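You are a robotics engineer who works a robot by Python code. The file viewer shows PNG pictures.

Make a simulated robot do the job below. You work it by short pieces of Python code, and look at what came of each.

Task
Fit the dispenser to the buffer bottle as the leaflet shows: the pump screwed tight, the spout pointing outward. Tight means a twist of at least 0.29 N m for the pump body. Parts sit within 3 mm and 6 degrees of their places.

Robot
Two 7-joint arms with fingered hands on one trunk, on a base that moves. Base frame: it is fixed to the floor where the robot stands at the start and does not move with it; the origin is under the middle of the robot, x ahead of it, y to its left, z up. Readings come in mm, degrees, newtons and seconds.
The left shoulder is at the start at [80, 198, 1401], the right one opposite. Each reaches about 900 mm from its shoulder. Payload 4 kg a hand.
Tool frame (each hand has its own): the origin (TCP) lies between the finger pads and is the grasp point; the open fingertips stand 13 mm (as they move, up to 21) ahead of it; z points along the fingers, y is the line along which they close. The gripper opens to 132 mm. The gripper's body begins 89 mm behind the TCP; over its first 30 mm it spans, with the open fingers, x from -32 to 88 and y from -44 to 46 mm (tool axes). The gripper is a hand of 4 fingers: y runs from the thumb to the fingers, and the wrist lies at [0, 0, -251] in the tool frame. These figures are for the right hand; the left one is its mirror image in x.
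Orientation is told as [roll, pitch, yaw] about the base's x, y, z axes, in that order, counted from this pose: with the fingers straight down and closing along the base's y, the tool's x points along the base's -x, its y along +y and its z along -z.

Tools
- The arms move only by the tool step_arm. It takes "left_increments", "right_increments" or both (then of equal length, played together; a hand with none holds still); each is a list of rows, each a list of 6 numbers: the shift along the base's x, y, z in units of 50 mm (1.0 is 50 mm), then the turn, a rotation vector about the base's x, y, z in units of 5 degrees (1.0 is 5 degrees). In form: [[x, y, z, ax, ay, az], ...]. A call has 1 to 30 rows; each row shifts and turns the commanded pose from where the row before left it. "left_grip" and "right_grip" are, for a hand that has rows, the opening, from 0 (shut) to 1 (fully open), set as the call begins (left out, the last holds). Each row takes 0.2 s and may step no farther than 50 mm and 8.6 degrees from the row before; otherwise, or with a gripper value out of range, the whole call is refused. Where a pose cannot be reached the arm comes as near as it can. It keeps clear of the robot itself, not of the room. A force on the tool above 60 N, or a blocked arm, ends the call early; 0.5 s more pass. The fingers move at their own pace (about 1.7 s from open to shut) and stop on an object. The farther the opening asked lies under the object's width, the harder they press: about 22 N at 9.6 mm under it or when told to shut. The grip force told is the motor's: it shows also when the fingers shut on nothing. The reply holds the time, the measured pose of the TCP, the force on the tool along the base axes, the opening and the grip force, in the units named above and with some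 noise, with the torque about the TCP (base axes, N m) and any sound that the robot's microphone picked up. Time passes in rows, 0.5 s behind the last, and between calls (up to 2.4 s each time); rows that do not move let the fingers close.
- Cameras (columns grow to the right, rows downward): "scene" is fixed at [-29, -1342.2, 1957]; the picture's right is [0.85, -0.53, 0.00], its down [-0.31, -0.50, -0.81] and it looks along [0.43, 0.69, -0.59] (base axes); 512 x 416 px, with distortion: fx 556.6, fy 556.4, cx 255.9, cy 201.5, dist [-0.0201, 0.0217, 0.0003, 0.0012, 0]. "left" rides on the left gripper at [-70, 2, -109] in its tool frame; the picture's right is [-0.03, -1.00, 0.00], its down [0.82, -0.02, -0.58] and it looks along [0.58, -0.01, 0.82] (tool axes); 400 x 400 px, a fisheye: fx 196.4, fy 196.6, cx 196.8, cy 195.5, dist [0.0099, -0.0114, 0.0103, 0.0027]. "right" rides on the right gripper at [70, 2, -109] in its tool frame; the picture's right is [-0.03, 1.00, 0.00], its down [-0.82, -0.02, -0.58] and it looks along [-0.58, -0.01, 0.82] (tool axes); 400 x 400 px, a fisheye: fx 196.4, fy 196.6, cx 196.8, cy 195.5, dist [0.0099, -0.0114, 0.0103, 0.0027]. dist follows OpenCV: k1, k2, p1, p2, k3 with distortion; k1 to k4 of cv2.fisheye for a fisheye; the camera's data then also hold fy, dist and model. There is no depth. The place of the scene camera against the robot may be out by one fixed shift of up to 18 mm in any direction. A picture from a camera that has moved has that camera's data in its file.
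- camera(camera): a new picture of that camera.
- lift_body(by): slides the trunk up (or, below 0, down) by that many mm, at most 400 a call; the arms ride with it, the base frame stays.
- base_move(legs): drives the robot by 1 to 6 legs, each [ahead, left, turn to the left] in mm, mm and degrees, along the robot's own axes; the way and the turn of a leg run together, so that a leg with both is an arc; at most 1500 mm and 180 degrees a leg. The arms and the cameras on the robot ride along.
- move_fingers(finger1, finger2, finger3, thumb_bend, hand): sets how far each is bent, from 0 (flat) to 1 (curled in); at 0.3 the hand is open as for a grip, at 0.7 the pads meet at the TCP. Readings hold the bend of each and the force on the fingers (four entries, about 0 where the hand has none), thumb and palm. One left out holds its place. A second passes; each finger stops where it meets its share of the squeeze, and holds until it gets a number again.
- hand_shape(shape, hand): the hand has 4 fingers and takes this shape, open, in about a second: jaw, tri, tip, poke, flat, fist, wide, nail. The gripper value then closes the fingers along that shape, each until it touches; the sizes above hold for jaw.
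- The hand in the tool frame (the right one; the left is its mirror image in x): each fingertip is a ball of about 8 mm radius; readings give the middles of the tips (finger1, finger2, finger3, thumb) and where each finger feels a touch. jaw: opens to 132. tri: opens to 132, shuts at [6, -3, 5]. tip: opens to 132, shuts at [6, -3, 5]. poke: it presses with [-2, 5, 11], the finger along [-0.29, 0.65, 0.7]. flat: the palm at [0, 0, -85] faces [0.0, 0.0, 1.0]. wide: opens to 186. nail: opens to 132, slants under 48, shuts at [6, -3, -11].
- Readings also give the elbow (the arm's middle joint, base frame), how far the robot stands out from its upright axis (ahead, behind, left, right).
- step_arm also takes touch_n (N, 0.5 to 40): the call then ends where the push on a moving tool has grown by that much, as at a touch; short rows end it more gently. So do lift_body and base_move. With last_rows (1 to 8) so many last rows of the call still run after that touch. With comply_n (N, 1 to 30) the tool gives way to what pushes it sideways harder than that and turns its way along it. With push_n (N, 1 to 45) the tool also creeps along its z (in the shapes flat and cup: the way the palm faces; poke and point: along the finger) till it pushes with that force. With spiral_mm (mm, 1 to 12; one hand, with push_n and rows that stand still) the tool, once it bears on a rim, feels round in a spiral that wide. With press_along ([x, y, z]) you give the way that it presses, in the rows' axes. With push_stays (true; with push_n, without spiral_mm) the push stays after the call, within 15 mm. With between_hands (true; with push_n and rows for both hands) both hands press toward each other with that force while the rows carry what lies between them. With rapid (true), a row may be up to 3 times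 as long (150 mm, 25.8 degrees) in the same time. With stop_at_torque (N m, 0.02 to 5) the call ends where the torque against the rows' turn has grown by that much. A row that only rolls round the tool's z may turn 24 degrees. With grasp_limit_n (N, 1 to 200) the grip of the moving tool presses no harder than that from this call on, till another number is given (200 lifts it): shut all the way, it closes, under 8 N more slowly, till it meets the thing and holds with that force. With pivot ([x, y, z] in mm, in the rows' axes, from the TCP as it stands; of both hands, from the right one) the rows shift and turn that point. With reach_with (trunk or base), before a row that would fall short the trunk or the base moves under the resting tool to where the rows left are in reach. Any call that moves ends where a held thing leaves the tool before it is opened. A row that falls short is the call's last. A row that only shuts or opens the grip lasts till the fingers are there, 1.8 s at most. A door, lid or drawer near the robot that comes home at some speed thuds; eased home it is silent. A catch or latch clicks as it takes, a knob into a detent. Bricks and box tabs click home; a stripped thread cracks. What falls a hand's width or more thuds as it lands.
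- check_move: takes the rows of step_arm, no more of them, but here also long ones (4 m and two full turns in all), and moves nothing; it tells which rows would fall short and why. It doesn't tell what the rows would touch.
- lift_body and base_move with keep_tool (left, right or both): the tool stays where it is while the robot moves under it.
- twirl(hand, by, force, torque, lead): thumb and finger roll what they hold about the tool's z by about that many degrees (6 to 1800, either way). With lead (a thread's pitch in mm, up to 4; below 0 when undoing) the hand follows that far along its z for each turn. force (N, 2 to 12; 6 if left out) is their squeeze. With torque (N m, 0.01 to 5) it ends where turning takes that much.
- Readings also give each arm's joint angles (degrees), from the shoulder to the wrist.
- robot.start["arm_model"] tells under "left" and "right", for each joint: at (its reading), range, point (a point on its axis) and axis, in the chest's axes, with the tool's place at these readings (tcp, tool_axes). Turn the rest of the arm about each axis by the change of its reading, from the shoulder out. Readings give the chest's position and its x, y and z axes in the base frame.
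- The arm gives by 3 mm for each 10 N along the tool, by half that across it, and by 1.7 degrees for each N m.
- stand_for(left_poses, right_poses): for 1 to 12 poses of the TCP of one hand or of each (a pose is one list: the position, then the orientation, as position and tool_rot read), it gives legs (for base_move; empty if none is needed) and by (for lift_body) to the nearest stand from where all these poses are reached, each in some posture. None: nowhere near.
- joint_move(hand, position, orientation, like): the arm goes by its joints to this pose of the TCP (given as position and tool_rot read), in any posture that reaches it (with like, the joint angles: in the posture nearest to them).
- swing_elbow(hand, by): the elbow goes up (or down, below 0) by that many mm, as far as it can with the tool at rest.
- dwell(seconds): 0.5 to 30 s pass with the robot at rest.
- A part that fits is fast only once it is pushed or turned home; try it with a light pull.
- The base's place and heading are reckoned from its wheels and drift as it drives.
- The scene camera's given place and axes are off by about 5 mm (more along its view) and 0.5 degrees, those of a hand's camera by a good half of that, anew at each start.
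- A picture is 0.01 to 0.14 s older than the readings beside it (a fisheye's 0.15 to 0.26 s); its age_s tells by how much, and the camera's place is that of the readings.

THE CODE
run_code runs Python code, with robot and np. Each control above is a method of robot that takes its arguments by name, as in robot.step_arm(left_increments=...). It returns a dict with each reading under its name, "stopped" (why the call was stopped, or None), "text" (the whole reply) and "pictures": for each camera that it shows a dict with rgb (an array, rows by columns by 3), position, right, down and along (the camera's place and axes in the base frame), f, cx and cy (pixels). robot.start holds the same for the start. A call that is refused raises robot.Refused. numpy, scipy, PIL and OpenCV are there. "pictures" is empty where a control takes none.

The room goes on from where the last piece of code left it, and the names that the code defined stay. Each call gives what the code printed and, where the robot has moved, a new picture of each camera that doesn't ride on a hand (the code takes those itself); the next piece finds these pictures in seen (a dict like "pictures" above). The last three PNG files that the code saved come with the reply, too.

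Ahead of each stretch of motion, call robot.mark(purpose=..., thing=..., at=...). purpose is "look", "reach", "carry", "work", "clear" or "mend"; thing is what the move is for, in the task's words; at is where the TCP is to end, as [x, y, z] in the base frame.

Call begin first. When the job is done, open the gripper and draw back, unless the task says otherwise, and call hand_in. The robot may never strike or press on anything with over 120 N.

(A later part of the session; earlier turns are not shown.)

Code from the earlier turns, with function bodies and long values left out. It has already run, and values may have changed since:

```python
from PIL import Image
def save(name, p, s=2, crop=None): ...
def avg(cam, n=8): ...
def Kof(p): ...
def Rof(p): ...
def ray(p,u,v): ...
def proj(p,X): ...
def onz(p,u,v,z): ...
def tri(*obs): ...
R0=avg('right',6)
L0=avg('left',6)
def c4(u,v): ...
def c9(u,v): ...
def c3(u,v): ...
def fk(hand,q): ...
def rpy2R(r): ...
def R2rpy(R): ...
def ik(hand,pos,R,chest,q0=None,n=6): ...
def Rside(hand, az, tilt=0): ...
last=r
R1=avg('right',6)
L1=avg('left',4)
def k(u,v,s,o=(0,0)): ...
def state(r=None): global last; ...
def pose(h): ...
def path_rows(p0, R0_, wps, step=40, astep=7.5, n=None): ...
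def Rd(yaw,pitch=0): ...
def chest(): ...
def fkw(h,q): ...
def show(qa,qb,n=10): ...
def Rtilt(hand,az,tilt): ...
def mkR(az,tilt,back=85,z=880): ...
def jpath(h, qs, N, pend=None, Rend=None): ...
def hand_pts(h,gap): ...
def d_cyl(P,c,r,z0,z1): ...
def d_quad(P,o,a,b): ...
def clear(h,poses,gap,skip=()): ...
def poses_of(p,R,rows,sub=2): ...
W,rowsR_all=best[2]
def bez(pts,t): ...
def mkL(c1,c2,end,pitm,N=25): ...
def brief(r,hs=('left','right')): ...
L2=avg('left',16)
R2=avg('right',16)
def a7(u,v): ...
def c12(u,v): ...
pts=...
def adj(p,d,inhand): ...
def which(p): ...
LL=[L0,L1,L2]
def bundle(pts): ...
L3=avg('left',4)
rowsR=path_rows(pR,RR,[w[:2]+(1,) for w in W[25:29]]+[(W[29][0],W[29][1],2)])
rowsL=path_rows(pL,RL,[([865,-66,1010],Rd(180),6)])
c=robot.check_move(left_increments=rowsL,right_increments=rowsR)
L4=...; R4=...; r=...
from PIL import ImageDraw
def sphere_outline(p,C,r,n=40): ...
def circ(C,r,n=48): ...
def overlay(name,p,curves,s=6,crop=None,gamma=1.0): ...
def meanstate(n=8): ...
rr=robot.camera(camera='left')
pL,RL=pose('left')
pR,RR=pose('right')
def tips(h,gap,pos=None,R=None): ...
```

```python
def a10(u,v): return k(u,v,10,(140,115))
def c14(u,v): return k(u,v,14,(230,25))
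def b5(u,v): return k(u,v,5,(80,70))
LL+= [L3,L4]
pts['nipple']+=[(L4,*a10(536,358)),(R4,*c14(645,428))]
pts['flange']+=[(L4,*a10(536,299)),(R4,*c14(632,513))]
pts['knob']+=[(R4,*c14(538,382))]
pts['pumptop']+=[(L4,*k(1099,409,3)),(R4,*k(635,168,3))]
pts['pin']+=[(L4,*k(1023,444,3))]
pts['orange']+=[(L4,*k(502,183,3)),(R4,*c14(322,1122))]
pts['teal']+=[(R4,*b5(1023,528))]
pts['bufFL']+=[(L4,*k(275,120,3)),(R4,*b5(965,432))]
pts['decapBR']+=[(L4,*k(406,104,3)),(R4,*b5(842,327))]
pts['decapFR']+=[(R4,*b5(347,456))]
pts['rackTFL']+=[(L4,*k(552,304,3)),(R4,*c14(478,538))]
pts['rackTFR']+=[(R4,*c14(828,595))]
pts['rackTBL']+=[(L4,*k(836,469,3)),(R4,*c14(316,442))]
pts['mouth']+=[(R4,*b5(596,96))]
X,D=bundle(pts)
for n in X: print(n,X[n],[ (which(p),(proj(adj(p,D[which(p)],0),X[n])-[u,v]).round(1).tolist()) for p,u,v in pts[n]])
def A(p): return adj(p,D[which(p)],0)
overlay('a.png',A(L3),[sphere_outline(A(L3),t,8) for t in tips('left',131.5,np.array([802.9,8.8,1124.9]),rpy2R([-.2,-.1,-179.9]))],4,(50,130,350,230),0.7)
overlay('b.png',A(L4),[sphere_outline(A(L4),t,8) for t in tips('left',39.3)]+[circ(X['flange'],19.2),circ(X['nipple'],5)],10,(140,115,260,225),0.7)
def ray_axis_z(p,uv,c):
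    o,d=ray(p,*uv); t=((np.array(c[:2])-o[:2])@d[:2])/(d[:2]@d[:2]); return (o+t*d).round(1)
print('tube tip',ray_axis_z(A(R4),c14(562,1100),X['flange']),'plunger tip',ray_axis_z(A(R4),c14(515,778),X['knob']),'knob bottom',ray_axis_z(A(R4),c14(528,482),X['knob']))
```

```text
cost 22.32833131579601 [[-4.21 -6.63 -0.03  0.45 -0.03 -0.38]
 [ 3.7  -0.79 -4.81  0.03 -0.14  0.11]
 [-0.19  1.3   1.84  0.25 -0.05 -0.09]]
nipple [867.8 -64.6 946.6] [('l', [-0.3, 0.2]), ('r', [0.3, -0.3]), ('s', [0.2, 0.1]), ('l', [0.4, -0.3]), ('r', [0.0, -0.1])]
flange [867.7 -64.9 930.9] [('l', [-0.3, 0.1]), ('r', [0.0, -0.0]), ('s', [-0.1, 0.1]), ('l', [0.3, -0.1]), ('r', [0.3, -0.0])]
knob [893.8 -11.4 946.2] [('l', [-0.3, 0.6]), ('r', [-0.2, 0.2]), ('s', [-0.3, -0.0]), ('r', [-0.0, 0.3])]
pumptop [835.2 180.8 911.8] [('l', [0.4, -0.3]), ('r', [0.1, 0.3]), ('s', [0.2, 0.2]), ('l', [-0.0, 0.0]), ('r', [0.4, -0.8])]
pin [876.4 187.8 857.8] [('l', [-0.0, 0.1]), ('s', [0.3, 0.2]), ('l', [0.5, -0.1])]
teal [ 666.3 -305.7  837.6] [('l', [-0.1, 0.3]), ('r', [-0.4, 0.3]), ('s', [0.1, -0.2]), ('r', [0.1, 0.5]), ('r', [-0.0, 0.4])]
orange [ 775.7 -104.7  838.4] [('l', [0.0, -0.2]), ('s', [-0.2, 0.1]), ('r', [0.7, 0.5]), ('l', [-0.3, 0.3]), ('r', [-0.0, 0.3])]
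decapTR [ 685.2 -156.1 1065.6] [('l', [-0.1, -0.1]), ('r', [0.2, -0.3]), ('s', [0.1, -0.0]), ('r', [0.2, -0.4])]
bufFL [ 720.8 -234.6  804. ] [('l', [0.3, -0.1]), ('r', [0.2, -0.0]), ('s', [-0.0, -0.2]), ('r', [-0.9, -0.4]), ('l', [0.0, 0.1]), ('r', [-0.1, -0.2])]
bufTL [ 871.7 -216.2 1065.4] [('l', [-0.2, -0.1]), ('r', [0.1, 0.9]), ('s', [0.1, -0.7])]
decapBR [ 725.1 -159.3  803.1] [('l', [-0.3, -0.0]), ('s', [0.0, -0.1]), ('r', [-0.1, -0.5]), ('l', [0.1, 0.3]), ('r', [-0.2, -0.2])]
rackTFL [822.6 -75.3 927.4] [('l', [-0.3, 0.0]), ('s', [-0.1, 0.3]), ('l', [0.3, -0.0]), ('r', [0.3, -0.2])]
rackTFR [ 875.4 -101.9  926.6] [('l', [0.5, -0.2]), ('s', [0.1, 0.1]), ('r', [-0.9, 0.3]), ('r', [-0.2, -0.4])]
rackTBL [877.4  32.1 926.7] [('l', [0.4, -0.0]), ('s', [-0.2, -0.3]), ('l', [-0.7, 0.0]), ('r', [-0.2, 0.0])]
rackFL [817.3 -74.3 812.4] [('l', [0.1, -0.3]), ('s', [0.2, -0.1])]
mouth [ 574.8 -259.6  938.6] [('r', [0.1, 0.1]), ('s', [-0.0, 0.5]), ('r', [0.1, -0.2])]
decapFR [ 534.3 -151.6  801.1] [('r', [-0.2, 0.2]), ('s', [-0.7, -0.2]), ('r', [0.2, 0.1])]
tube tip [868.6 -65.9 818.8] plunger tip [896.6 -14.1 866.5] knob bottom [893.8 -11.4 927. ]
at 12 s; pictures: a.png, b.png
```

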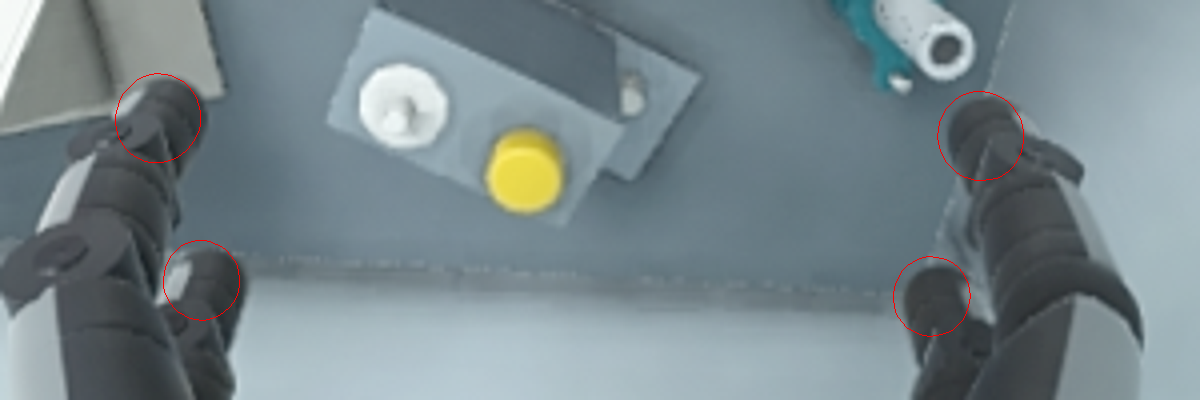

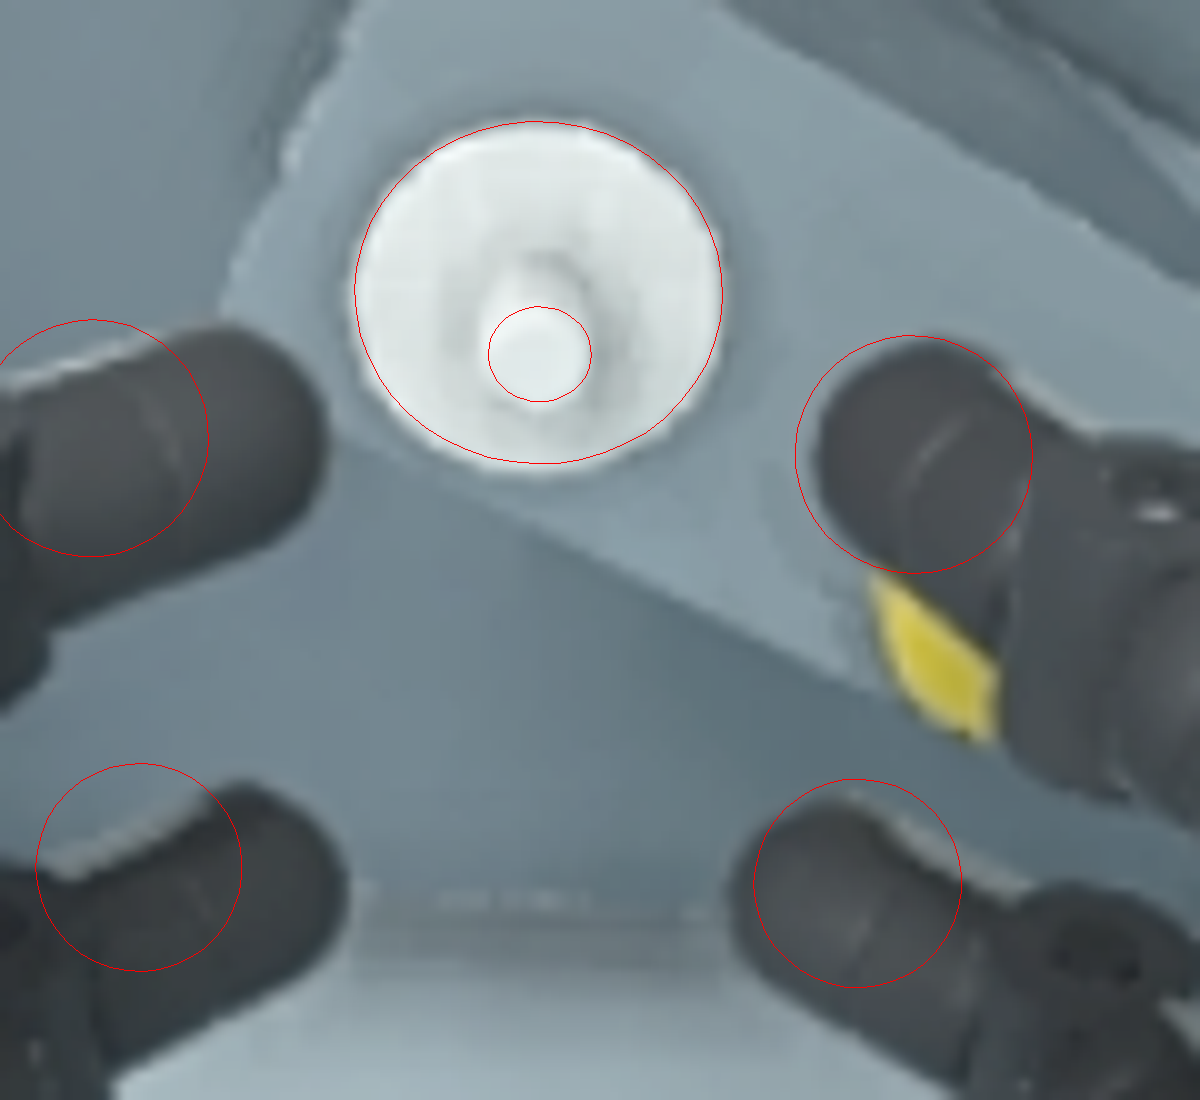

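```python
for p,pos,rp in ((L0,[375.4,104.6,988.3],[0,-.1,-.1]),(L1,[574.4,28.4,986.3],[.1,.3,.4]),(L2,[803.3,8.6,1124.6],[-.2,-.2,-179.8]),(L3,[802.9,8.8,1124.9],[-.2,-.1,-179.9]),(L4,[868.2,-66.9,1011.1],[-.2,-.1,-179.9])):
    R=rpy2R(rp); print(p['position'],((p['position']-np.array(pos))@R).round(2),(Rof(p)@R).round(3).ravel().tolist())
for p,pos,rp in ((R0,[356.9,-155.3,1052.1],[0,.1,.1]),(R1,[558.3,-232.2,1051.2],[-.1,.3,.4]),(R2,[681.9,-446.5,994.6],[-70.9,78.3,137.5]),(R4,[538.5,-331.3,901.5],[-.6,78.1,-115.8])):
    R=rpy2R(rp); print(p['position'],((p['position']-np.array(pos))@R).round(2),(Rof(p)@R).round(3).ravel().tolist())
print(fkw('left',last['left_joint angles'])[0],last['left_position'])
```

```text
[ 443.4  107.  1095.6] [ -68.18    2.52 -107.18] [-0.026, -1.0, 0.001, 0.815, -0.022, -0.58, 0.579, -0.014, 0.815]
[ 645.3   29.3 1095.4] [ -70.33    0.6  -109.47] [-0.025, -1.0, -0.001, 0.818, -0.02, -0.574, 0.574, -0.015, 0.819]
[ 736.2    6.3 1233.9] [ -67.49    1.69 -109.07] [-0.024, -1.0, -0.001, 0.817, -0.019, -0.576, 0.576, -0.015, 0.817]
[ 735.7    6.6 1234.1] [ -67.39    1.7  -109.09] [-0.025, -1.0, -0.001, 0.818, -0.02, -0.575, 0.575, -0.015, 0.818]
[ 799.7  -67.7 1121.8] [ -68.69    0.29 -110.58] [-0.024, -1.0, 0.001, 0.817, -0.02, -0.576, 0.576, -0.013, 0.818]
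[ 286.4 -153.3 1160.3] [  70.69    2.12 -108.08] [-0.028, 1.0, 0.001, -0.815, -0.022, -0.579, -0.578, -0.017, 0.816]
[ 488.8 -230.1 1159.8] [  70.05    2.4  -108.24] [-0.025, 1.0, -0.004, -0.815, -0.023, -0.579, -0.579, -0.011, 0.815]
[ 597.4 -510.2 1068.7] [  68.65    2.02 -109.41] [-0.026, 1.0, 0.0, -0.816, -0.021, -0.577, -0.577, -0.015, 0.817]
[ 500.3 -415.1  990.7] [  68.3     0.94 -108.5 ] [-0.026, 1.0, 0.001, -0.818, -0.021, -0.575, -0.575, -0.015, 0.818]
[ 867.18  -65.6  1013.3 ] [868.2, -66.9, 1011.1]
at 12 s; pictures: none, as the robot has not moved
```

```python
Rg=Rside('right',65,12)
qR=np.array(last['right_joint angles']); qL=np.array(last['left_joint angles'])
for ch in ([203,-80,1340],[203,-80,1250],[250,-80,1414],[265,-80,1414],[265,-80,1380],[265,-60,1414]):
    ch=np.array(ch,float); print(ch)
    print('  R pre',ik('right',pR,RR,ch,q0=qR,n=1)[0],'grasp',ik('right',np.array([573,-264,869]),Rg,ch,q0=qR,n=1)[0])
    print('  L',[(n,ik('left',np.array(p),Rd(y),ch,q0=qL,n=1)[0][0]) for n,p,y in (('tube',[875,-84,946],115),('knob',[894,-13,940],153),('spout',[910,55,855],243),('pump',[835,178,850],180),('hi',[575,-260,1120],155),('lo',[575,-260,960],155))])
```

```text
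[ 203.  -80. 1340.]
  R pre (0.0, array([  61.,  -34.,   84.,   13.,  126., -154.,   28.])) grasp (0.0, array([  48.,  -37.,   73.,   28.,  117., -132.,   16.]))
  L [('tube', 0.0), ('knob', 0.0), ('spout', 17.3), ('pump', 0.0), ('hi', 0.0), ('lo', 0.0)]
[ 203.  -80. 1250.]
  R pre (14.5, array([  60.,  -50.,   95.,   34.,  143., -164.,   53.])) grasp (0.0, array([  48.,  -53.,   90.,   37.,  125., -139.,   32.]))
  L [('tube', 0.0), ('knob', 0.0), ('spout', 0.5), ('pump', 0.0), ('hi', 30.1), ('lo', 0.0)]
[ 250.  -80. 1414.]
  R pre (0.0, array([  69.,  -25.,   67.,   11.,  117., -155.,   16.])) grasp (0.0, array([  56.,  -28.,   57.,   24.,  110., -134.,    5.]))
  L [('tube', 0.0), ('knob', 0.0), ('spout', 9.4), ('pump', 0.0), ('hi', 0.0), ('lo', 0.0)]
[ 265.  -80. 1414.]
  R pre (0.0, array([  72.,  -26.,   70.,    9.,  117., -158.,   16.])) grasp (0.0, array([  59.,  -30.,   58.,   24.,  110., -138.,    5.]))
  L [('tube', 0.0), ('knob', 0.0), ('spout', 0.5), ('pump', 0.0), ('hi', 0.0), ('lo', 0.0)]
[ 265.  -80. 1380.]
  R pre (0.0, array([  72.,  -32.,   84.,    3.,  120., -160.,   20.])) grasp (0.0, array([  59.,  -38.,   69.,   26.,  115., -142.,   12.]))
  L [('tube', 0.0), ('knob', 0.0), ('spout', 0.0), ('pump', 0.0), ('hi', 3.8), ('lo', 0.0)]
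[ 265.  -60. 1414.]
  R pre (0.0, array([  73.,  -20.,   67.,    5.,  117., -159.,   16.])) grasp (0.0, array([  61.,  -26.,   57.,   22.,  111., -141.,    7.]))
  L [('tube', 0.0), ('knob', 0.0), ('spout', 2.0), ('pump', 0.0), ('hi', 0.0), ('lo', 0.0)]
at 12 s; pictures: none, as the robot has not moved
```

```python
up=np.array([0,0,75.])
rows=path_rows(pR,RR,[(pR+up,RR,4),(np.array([573,-264,869])+up,Rg,4),(np.array([573,-264,869+165]),Rg,5)])
print(robot.check_move(right_increments=rows)['text'])
rows=path_rows(pL,RL,[(pL+up,RL,2),(np.array([875,-84,946])+up,Rd(115),9)])
print(robot.check_move(left_increments=rows)['text'])
```

```text
right hand would fall short: row 12 (row 12: the arm would meet the robot's body; short by 15.0 mm and 0.0 degrees; another posture of the arm reaches the last pose; with reach_with the robot looks for a place from which the rows are in reach)
right fingertips at the last pose, as now bent (base frame): [[630.0, -282.0, 1050.0], [627.0, -289.0, 1015.0], [516.0, -238.0, 1014.0], [521.0, -231.0, 1049.0]]
every row is in reach
left fingertips at the last pose, as now bent (base frame): [[841.0, -78.0, 1016.0], [856.0, -110.0, 1016.0], [905.0, -88.0, 1016.0], [890.0, -55.0, 1016.0]]
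at 12 s; pictures: scene
```

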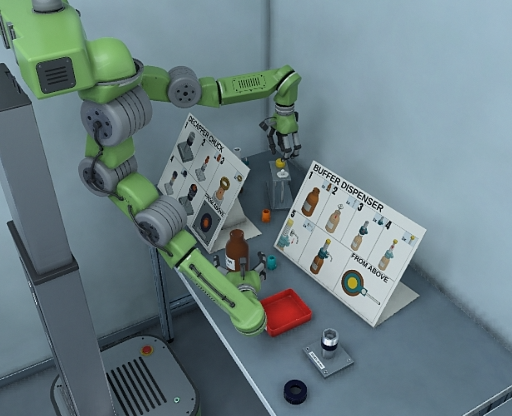

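```python
robot.mark(purpose='reach',thing='intake tube',at=[875,-84,952])
r=robot.lift_body(by=-70,keep_tool='both'); brief(r)
pL,RL=pose('left')
Rt=Rd(115)
tgt=np.array([867.8,-66.8,953])+Rt@np.array([18,0,0])
wps=[]
for i in range(1,11):
    t=i/10; p=pL+(tgt-pL)*np.array([min(1,t/0.8),min(1,t/0.8),t]); wps.append((p,Rd(180-65*min(1,t/0.8)),1))
rows=path_rows(pL,RL,wps)
c=robot.check_move(left_increments=rows); print(c['text'])
if 'every row is in reach' in c['text'] and r['stopped'] is None:
    r=robot.step_arm(left_increments=rows,left_grip=0.22); brief(r); print(tgt,r['left_fingertips'])
    L5=avg('left',8); R5=avg('right',8); LL.append(L5)
    save('l.png',L5,8,(130,90,270,230)); save('r.png',R5,14,(230,25,315,125))
```

```text
t 14.6 stopped: None chest [203.2, -80.5, 1383.1]
left [867.7, -65.5, 1012.0] [-0.2, -0.2, -179.9] F [-0.4, 0.9, -0.1] T [-0.01, -0.01, -0.03] gap 39.8 grip 0.0 q [-17.9, 58.6, 3.9, 37.0, 136.7, 123.9, 64.3] ff [0.0, 0.0, 0.0, 0.0, 0.0, 0.0]
right [538.0, -331.9, 902.4] [-0.6, 78.1, -115.8] F [1.0, -1.0, -0.9] T [0.0, 0.03, -0.02] gap 104.8 grip 0.1 q [61.9, -26.3, 70.0, 16.8, 122.0, -150.8, 22.5] ff [0.1, 0.1, 0.0, 0.0, 0.1, 0.0]
>> right hand out of reach, approached as far as the arm can: row 1
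left hand would fall short: row 8 (row 8: the arm is stretched; short by 4.0 mm and 3.0 degrees; the last pose is in reach with the trunk moved by -50.0 mm; with reach_with the robot looks for a place from which the rows are in reach)
left fingertips at the last pose, as now bent (base frame): [[843.0, -78.0, 949.0], [858.0, -111.0, 949.0], [907.0, -88.0, 949.0], [893.0, -55.0, 949.0]]
at 15 s; pictures: scene
```

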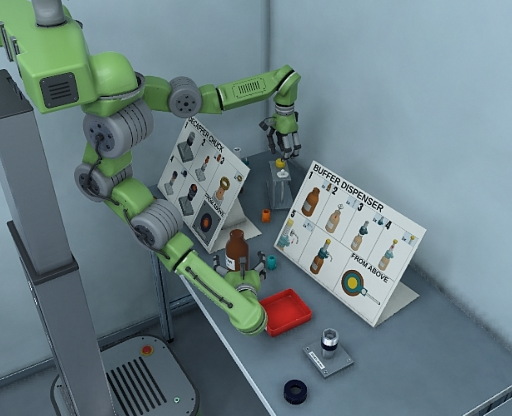

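```python
B=np.array([574.8,-259.6,0.])
Rg=Rside('right',63,12)
gR=np.array([574.8,-259.6,868])-5*Rg[:,2]
pR,RR=pose('right')
rows=path_rows(pR,RR,[(gR,Rg,4)])
print(gR,clear('right',poses_of(pR,RR,rows),105))
c=robot.check_move(right_increments=rows); print(c['text'])
if 'every row is in reach' in c['text']:
    robot.mark(purpose='reach',thing='buffer bottle',at=gR.round().tolist())
    r=robot.step_arm(right_increments=rows); brief(r)
    robot.mark(purpose='reach',thing='intake tube',at=[875,-84,952])
    r=robot.lift_body(by=-50,keep_tool='both'); brief(r); print(r['trunk travel left (down, up)'])
    pL,RL=pose('left')
    wps=[]
    for i in range(1,11):
        t=i/10; p=pL+(tgt-pL)*np.array([min(1,t/0.8),min(1,t/0.8),t]); wps.append((p,Rd(180-65*min(1,t/0.8)),1))
    rows=path_rows(pL,RL,wps)
    c=robot.check_move(left_increments=rows); print(c['text'])
    if 'every row is in reach' in c['text'] and r['stopped'] is None:
        r=robot.step_arm(left_increments=rows,left_grip=0.22); brief(r); print(tgt,r['left_fingertips'])
        L5=avg('left',8); LL.append(L5)
        save('l.png',L5,8,(130,90,270,230))
    R5=avg('right',8); save('r.png',R5,3)
```

```text
[ 572.58 -263.96  869.04] {'table': (37, 8), 'bottle': (19, 8), 'decap': (78, 8), 'buffer': (97, 8), 'chuck': (139, 0), 'tray': (27, 8), 'teal': (19, 8), 'orange': (212, 8)}
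every row is in reach
right fingertips at the last pose, as now bent (base frame): [[630.0, -283.0, 885.0], [627.0, -289.0, 850.0], [518.0, -234.0, 850.0], [523.0, -227.0, 885.0]]
t 16.2 stopped: None chest [203.2, -80.3, 1383.1]
left [867.6, -65.5, 1012.0] [-0.2, -0.2, -179.9] F [0.1, 0.7, -0.3] T [0.0, 0.03, 0.0] gap 39.8 grip 0.1 q [-17.9, 58.6, 3.9, 37.0, 136.7, 123.9, 64.3] ff [0.0, 0.1, 0.1, 0.0, 0.1, 0.0]
right [571.5, -262.6, 870.9] [-0.5, 78.3, -117.3] F [0.2, 0.5, 1.3] T [0.02, 0.01, -0.01] gap 104.8 grip 0.1 q [49.6, -30.5, 60.9, 28.1, 113.6, -127.9, 9.4] ff [0.0, 0.1, 0.0, 0.0, 0.0, 0.0]
>> right joints allow a turn about the tool's z of: [170.0, -200.0]
t 17.7 stopped: None chest [203.4, -79.8, 1340.9]
left [867.7, -65.1, 1012.0] [-0.2, -0.1, -179.9] F [-0.9, 0.4, 0.3] T [0.01, 0.01, 0.02] gap 39.8 grip 0.0 q [-17.9, 60.3, 3.7, 42.0, 129.7, 134.7, 57.2] ff [0.1, 0.0, 0.0, 0.0, 0.0, 0.0]
right [571.1, -262.2, 870.9] [-0.4, 78.2, -117.3] F [0.8, -0.1, 0.6] T [0.0, 0.0, 0.0] gap 104.8 grip 0.1 q [49.6, -38.9, 68.2, 36.2, 117.9, -132.2, 19.0] ff [0.0, 0.0, 0.1, 0.0, 0.0, 0.0]
[-743.0, 97.0]
every row is in reach
left fingertips at the last pose, as now bent (base frame): [[843.0, -79.0, 949.0], [858.0, -111.0, 949.0], [907.0, -89.0, 949.0], [893.0, -55.0, 949.0]]
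t 20.3 stopped: None chest [203.1, -80.9, 1333.4]
left [877.3, -85.1, 954.4] [-0.1, -0.2, 115.0] F [0.1, 0.0, -0.8] T [0.02, 0.02, 0.0] gap 28.5 grip 0.0 q [-19.3, 70.5, -6.0, 26.2, 144.0, 110.5, 8.1] ff [0.1, 0.1, 0.0, 0.0, 0.1, 0.0]
right [571.1, -262.4, 870.5] [-0.6, 78.4, -117.4] F [-0.1, -0.8, -0.6] T [0.0, -0.02, 0.02] gap 104.8 grip 0.1 q [49.6, -39.8, 69.2, 36.9, 118.6, -132.9, 20.2] ff [0.0, 0.1, 0.0, 0.0, 0.0, 0.0]
>> left joints allow a turn about the tool's z of: [180.0, -160.0]
[875.41 -83.11 953.  ] [[-17.1, 22.5, 4.8], [18.0, 21.9, 4.5], [17.8, -21.6, 4.6], [-17.8, -22.3, 5.0]]
at 20 s; pictures: scene, l.png, r.png
```

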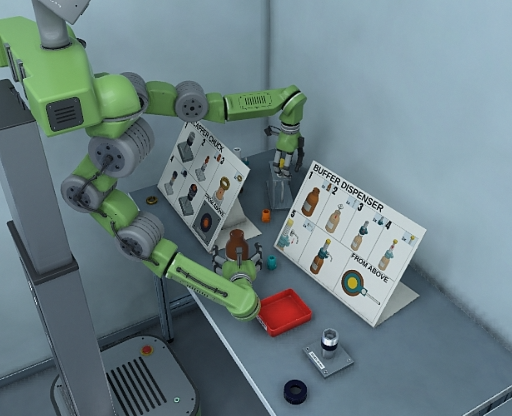

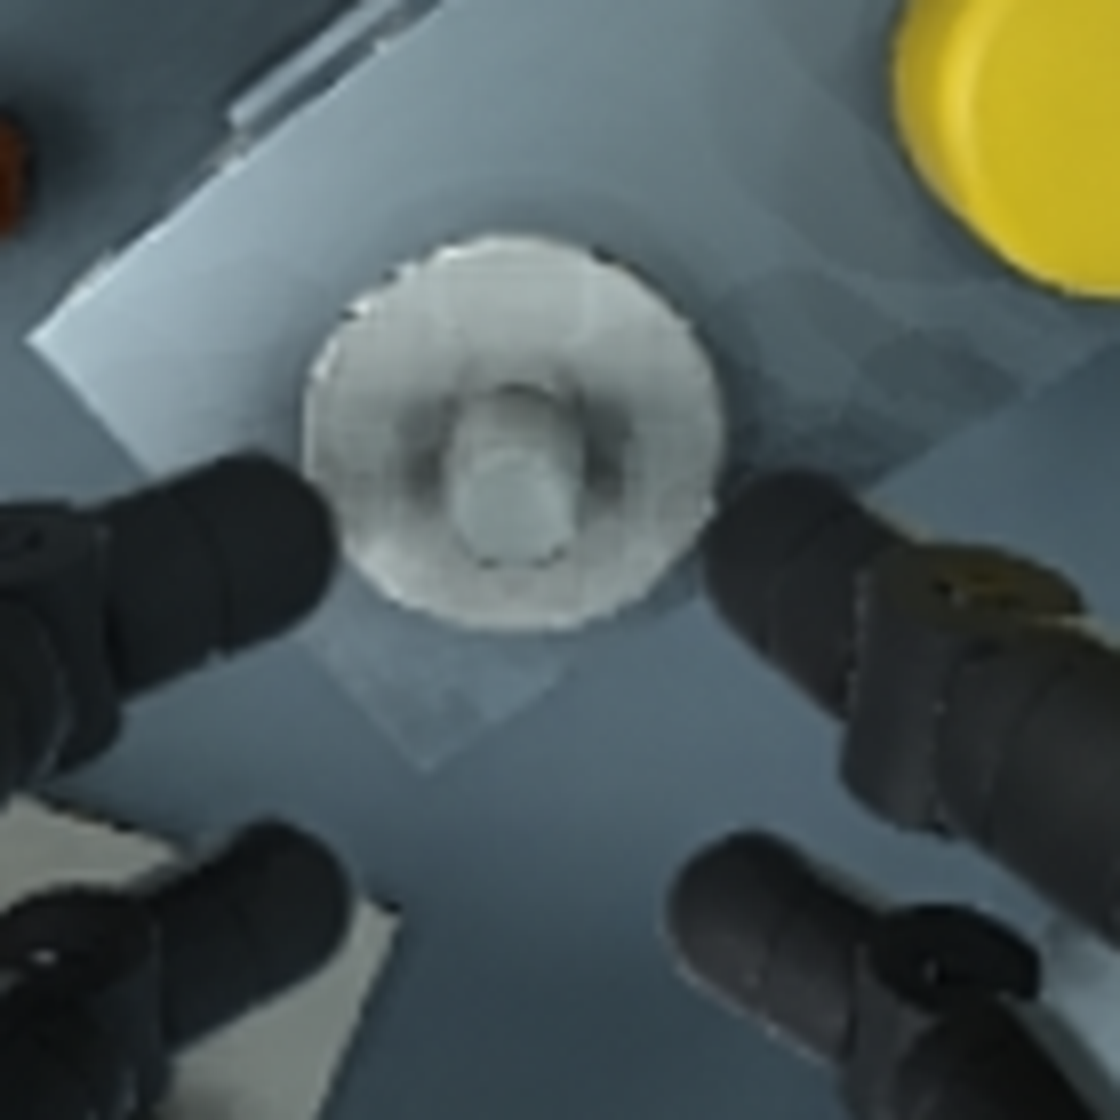

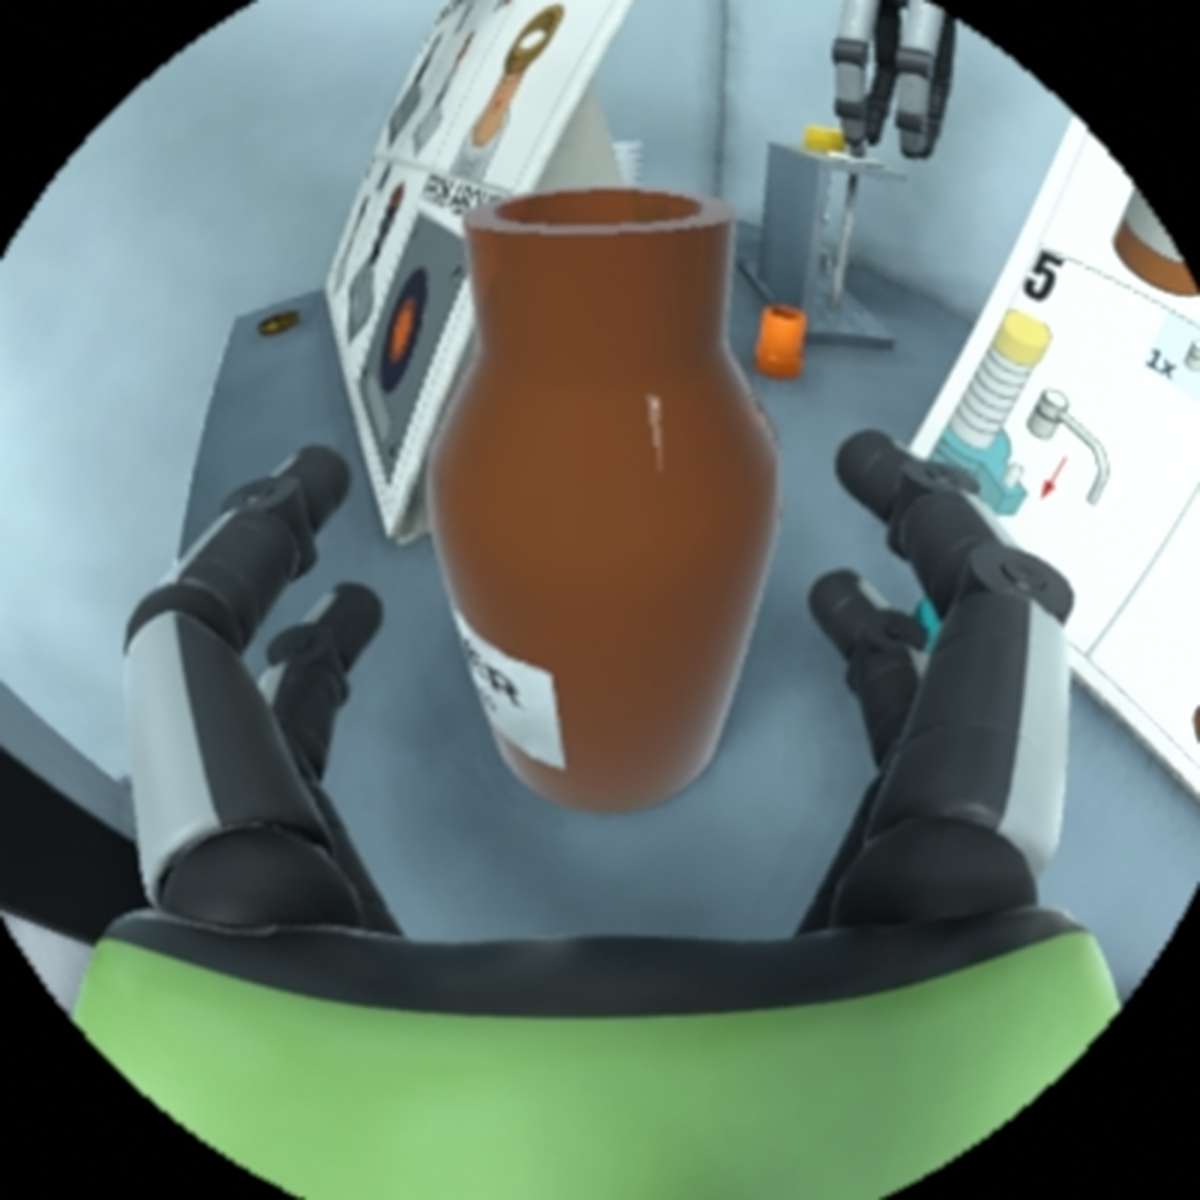

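```python
def l8(u,v): return k(u,v,8,(130,90))
pts['nipple']+=[(L5,*l8(512,512))]
pts['flange']+=[(L5,*l8(514,436))]
pts['rackTFL']+=[(L5,*l8(27,341))]
pts['rackTFR']+=[(L5,*l8(424,772))]
pts['mouth']+=[(R5,*k(600,208,3))]
X,D=bundle(pts)
for n in ('nipple','flange','knob','rackTFL','rackTFR','mouth','pumptop','pin'): print(n,X[n],[ (which(p),(proj(adj(p,D[which(p)],0),X[n])-[u,v]).round(1).tolist()) for p,u,v in pts[n]])
pL,RL=pose('left')
print('nipple in tool',(X['nipple']-pL)@RL,'flange',(X['flange']-pL)@RL, (L5['position']-pL)@RL)
```

```text
cost 27.713282936062992 [[-5.98 -6.39  0.66  0.46 -0.12 -0.5 ]
 [ 2.13 -0.63 -3.4   0.13 -0.19 -0.08]
 [-0.81  1.95  2.75  0.2  -0.23 -0.25]]
nipple [869.1 -65.7 945.9] [('l', [-0.4, 0.3]), ('r', [0.3, -0.3]), ('s', [0.3, 0.1]), ('l', [0.5, -0.2]), ('r', [0.1, -0.1]), ('l', [-0.2, -0.1])]
flange [869.  -65.4 929.8] [('l', [-0.0, 0.1]), ('r', [-0.0, 0.1]), ('s', [-0.1, 0.1]), ('l', [0.9, -0.1]), ('r', [0.2, 0.1]), ('l', [-0.1, 0.4])]
knob [895.1 -12.4 945.6] [('l', [-0.2, 0.7]), ('r', [-0.3, 0.2]), ('s', [-0.3, 0.0]), ('r', [-0.1, 0.3])]
rackTFL [823.8 -76.4 926.8] [('l', [-0.5, 0.1]), ('s', [-0.1, 0.3]), ('l', [0.2, -0.0]), ('r', [0.4, -0.2]), ('l', [-0.0, -0.1])]
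rackTFR [ 876.9 -103.3  926.4] [('l', [0.1, 0.1]), ('s', [0.3, 0.0]), ('r', [-1.6, 0.5]), ('r', [0.1, -0.5]), ('l', [-0.2, -0.6])]
mouth [ 575.8 -259.5  938. ] [('r', [-0.0, 0.2]), ('s', [0.0, 0.5]), ('r', [0.9, -0.6]), ('r', [-0.5, 0.1])]
pumptop [837.2 180.  911.2] [('l', [0.4, -0.2]), ('r', [0.0, 0.4]), ('s', [0.2, 0.2]), ('l', [-0.0, 0.1]), ('r', [0.4, -0.7])]
pin [878.5 187.2 857.1] [('l', [-0.0, 0.1]), ('s', [0.3, 0.2]), ('l', [0.5, -0.1])]
nipple in tool [-21.02  -0.75   8.57] flange [-21.28  -0.76  24.68] [ -69.57    0.54 -108.46]
at 20 s; pictures: none, as the robot has not moved
```

```python
def rel(h,d,n=1,rv=(0,0,0),zeros=0):
    return [[float(x) for x in list(np.array(d,float)/n/50)+list(np.array(rv,float)/n/5)]]*n+[[0.]*6]*zeros
d=RL@np.array([-2.3,0,0])+np.array([0,0,-9.3])
robot.mark(purpose='reach',thing='intake tube',at=(pL+d).round().tolist())
r=robot.step_arm(left_increments=rel('left',d,3),touch_n=4); brief(r,['left'])
r=robot.step_arm(left_increments=[[0.]*6],left_grip=0.0,grasp_limit_n=12); brief(r,['left']); print(r['left_fingertips'])
L6=avg('left',4); R6=avg('right',6)
save('l.png',L6,8,(130,90,270,230)); save('r.png',R6,14,(245,15,330,125))
```

```text
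t 21.4 stopped: None chest [203.1, -80.7, 1333.4]
left [875.8, -83.5, 943.7] [0.0, -0.2, 115.0] F [0.7, -0.5, -0.8] T [-0.03, 0.0, -0.01] gap 28.5 grip 0.0 q [-19.1, 70.2, -6.7, 26.0, 145.0, 108.8, 8.8] ff [0.1, 0.0, 0.1, 0.0, 0.1, 0.1]
>> left joints allow a turn about the tool's z of: [180.0, -160.0]
t 22.3 stopped: None chest [202.9, -80.9, 1333.4]
left [876.5, -83.2, 943.6] [-0.1, -0.2, 115.0] F [0.2, -1.2, 1.7] T [0.04, 0.02, 0.02] gap 14.7 grip 0.2 q [-19.2, 70.3, -6.7, 25.9, 144.9, 108.8, 8.8] ff [1.7, 0.0, 0.1, 0.0, 1.1, 0.0]
>> left joints allow a turn about the tool's z of: [180.0, -160.0]
[[-18.1, 19.7, 6.1], [18.0, 11.4, 6.3], [17.6, -11.8, 6.1], [-18.3, -18.1, 6.3]]
at 22 s; pictures: scene, l.png, r.png
```

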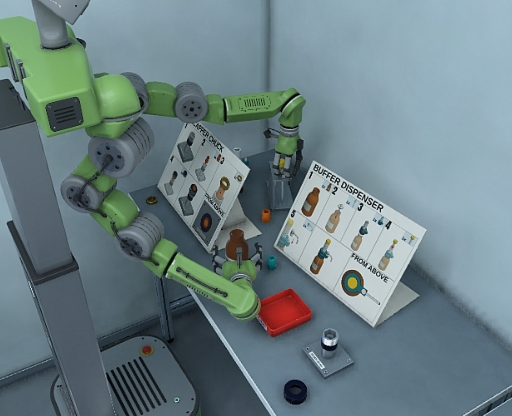

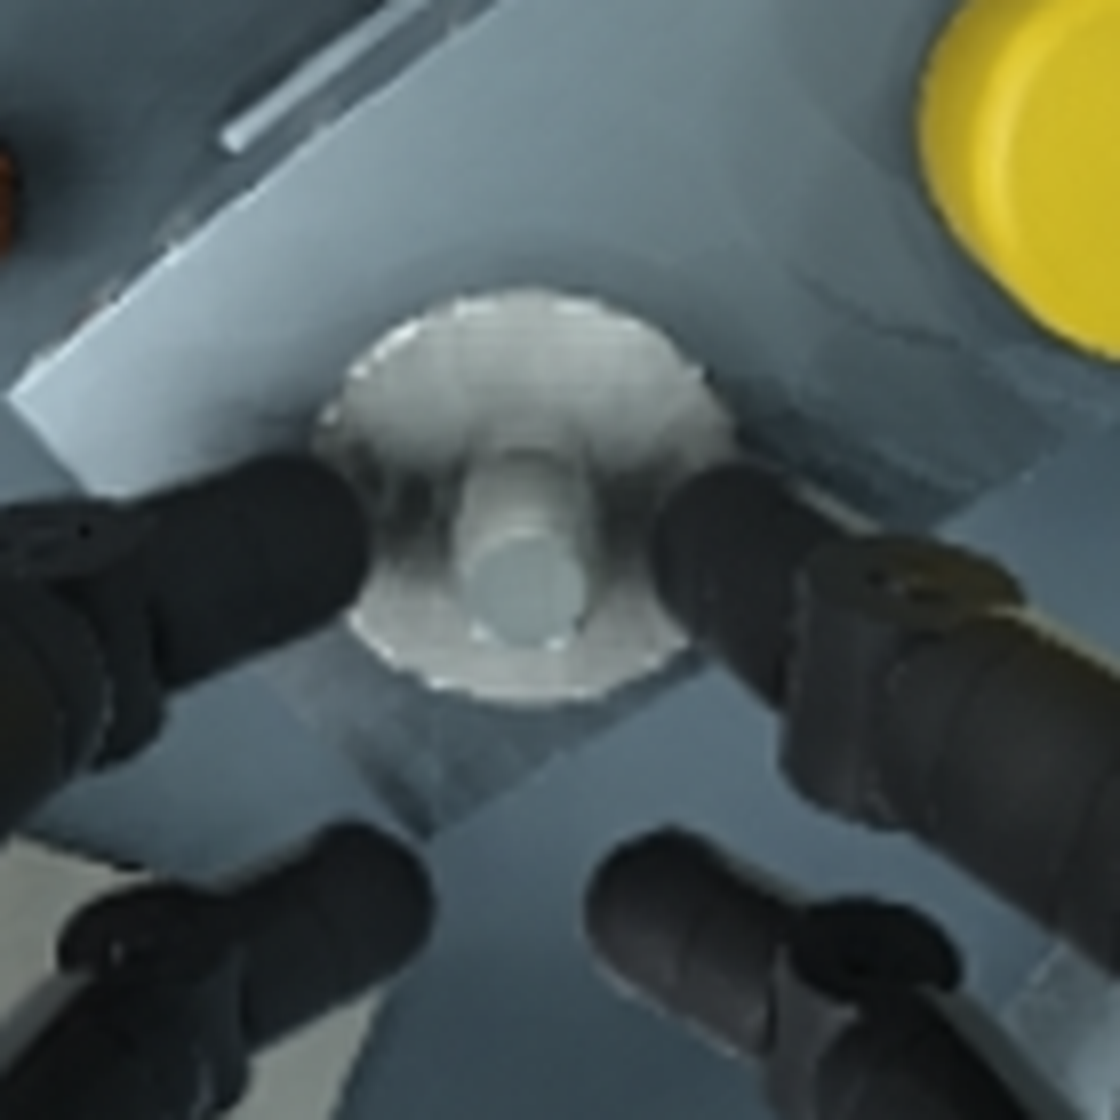

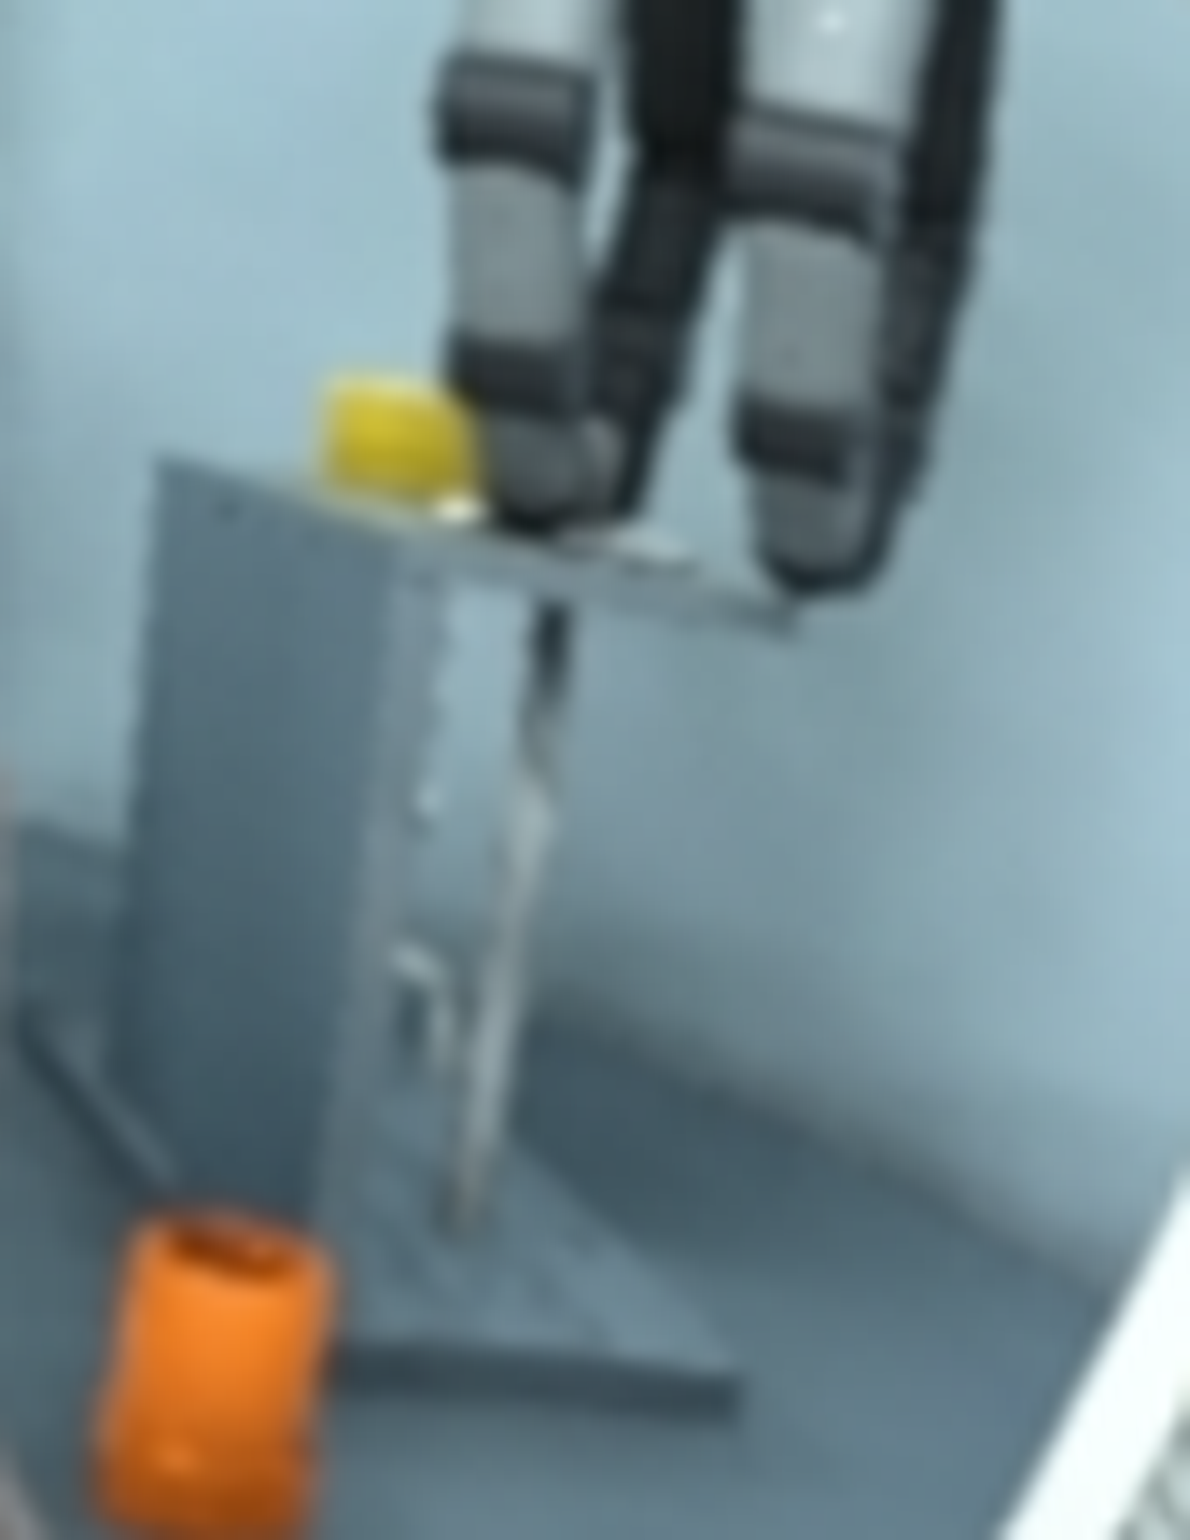

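```python
r=robot.step_arm(left_increments=rel('left',[0,0,2.2],1,zeros=4),left_grip=0.0,grasp_limit_n=12); brief(r,['left']); print(r['left_fingertips'])
L6=avg('left',4); R6=avg('right',6)
save('l.png',L6,8,(130,90,270,230)); save('r.png',R6,14,(245,15,330,125))
```

```text
t 23.7 stopped: None chest [203.1, -80.8, 1333.4]
left [874.9, -81.6, 945.5] [-0.1, -0.2, 115.0] F [-0.1, -0.1, -0.1] T [0.01, 0.0, 0.01] gap 13.1 grip 12.7 q [-19.1, 68.4, -5.2, 27.8, 143.8, 111.0, 7.7] ff [10.2, 0.0, 0.0, 0.0, 10.1, 0.1]
>> left joints allow a turn about the tool's z of: [180.0, -160.0]
[[-17.3, 19.1, 6.1], [17.9, 5.3, 4.2], [18.7, -4.9, 4.5], [-19.1, -17.2, 4.9]]
at 24 s; pictures: scene, l.png, r.png
```

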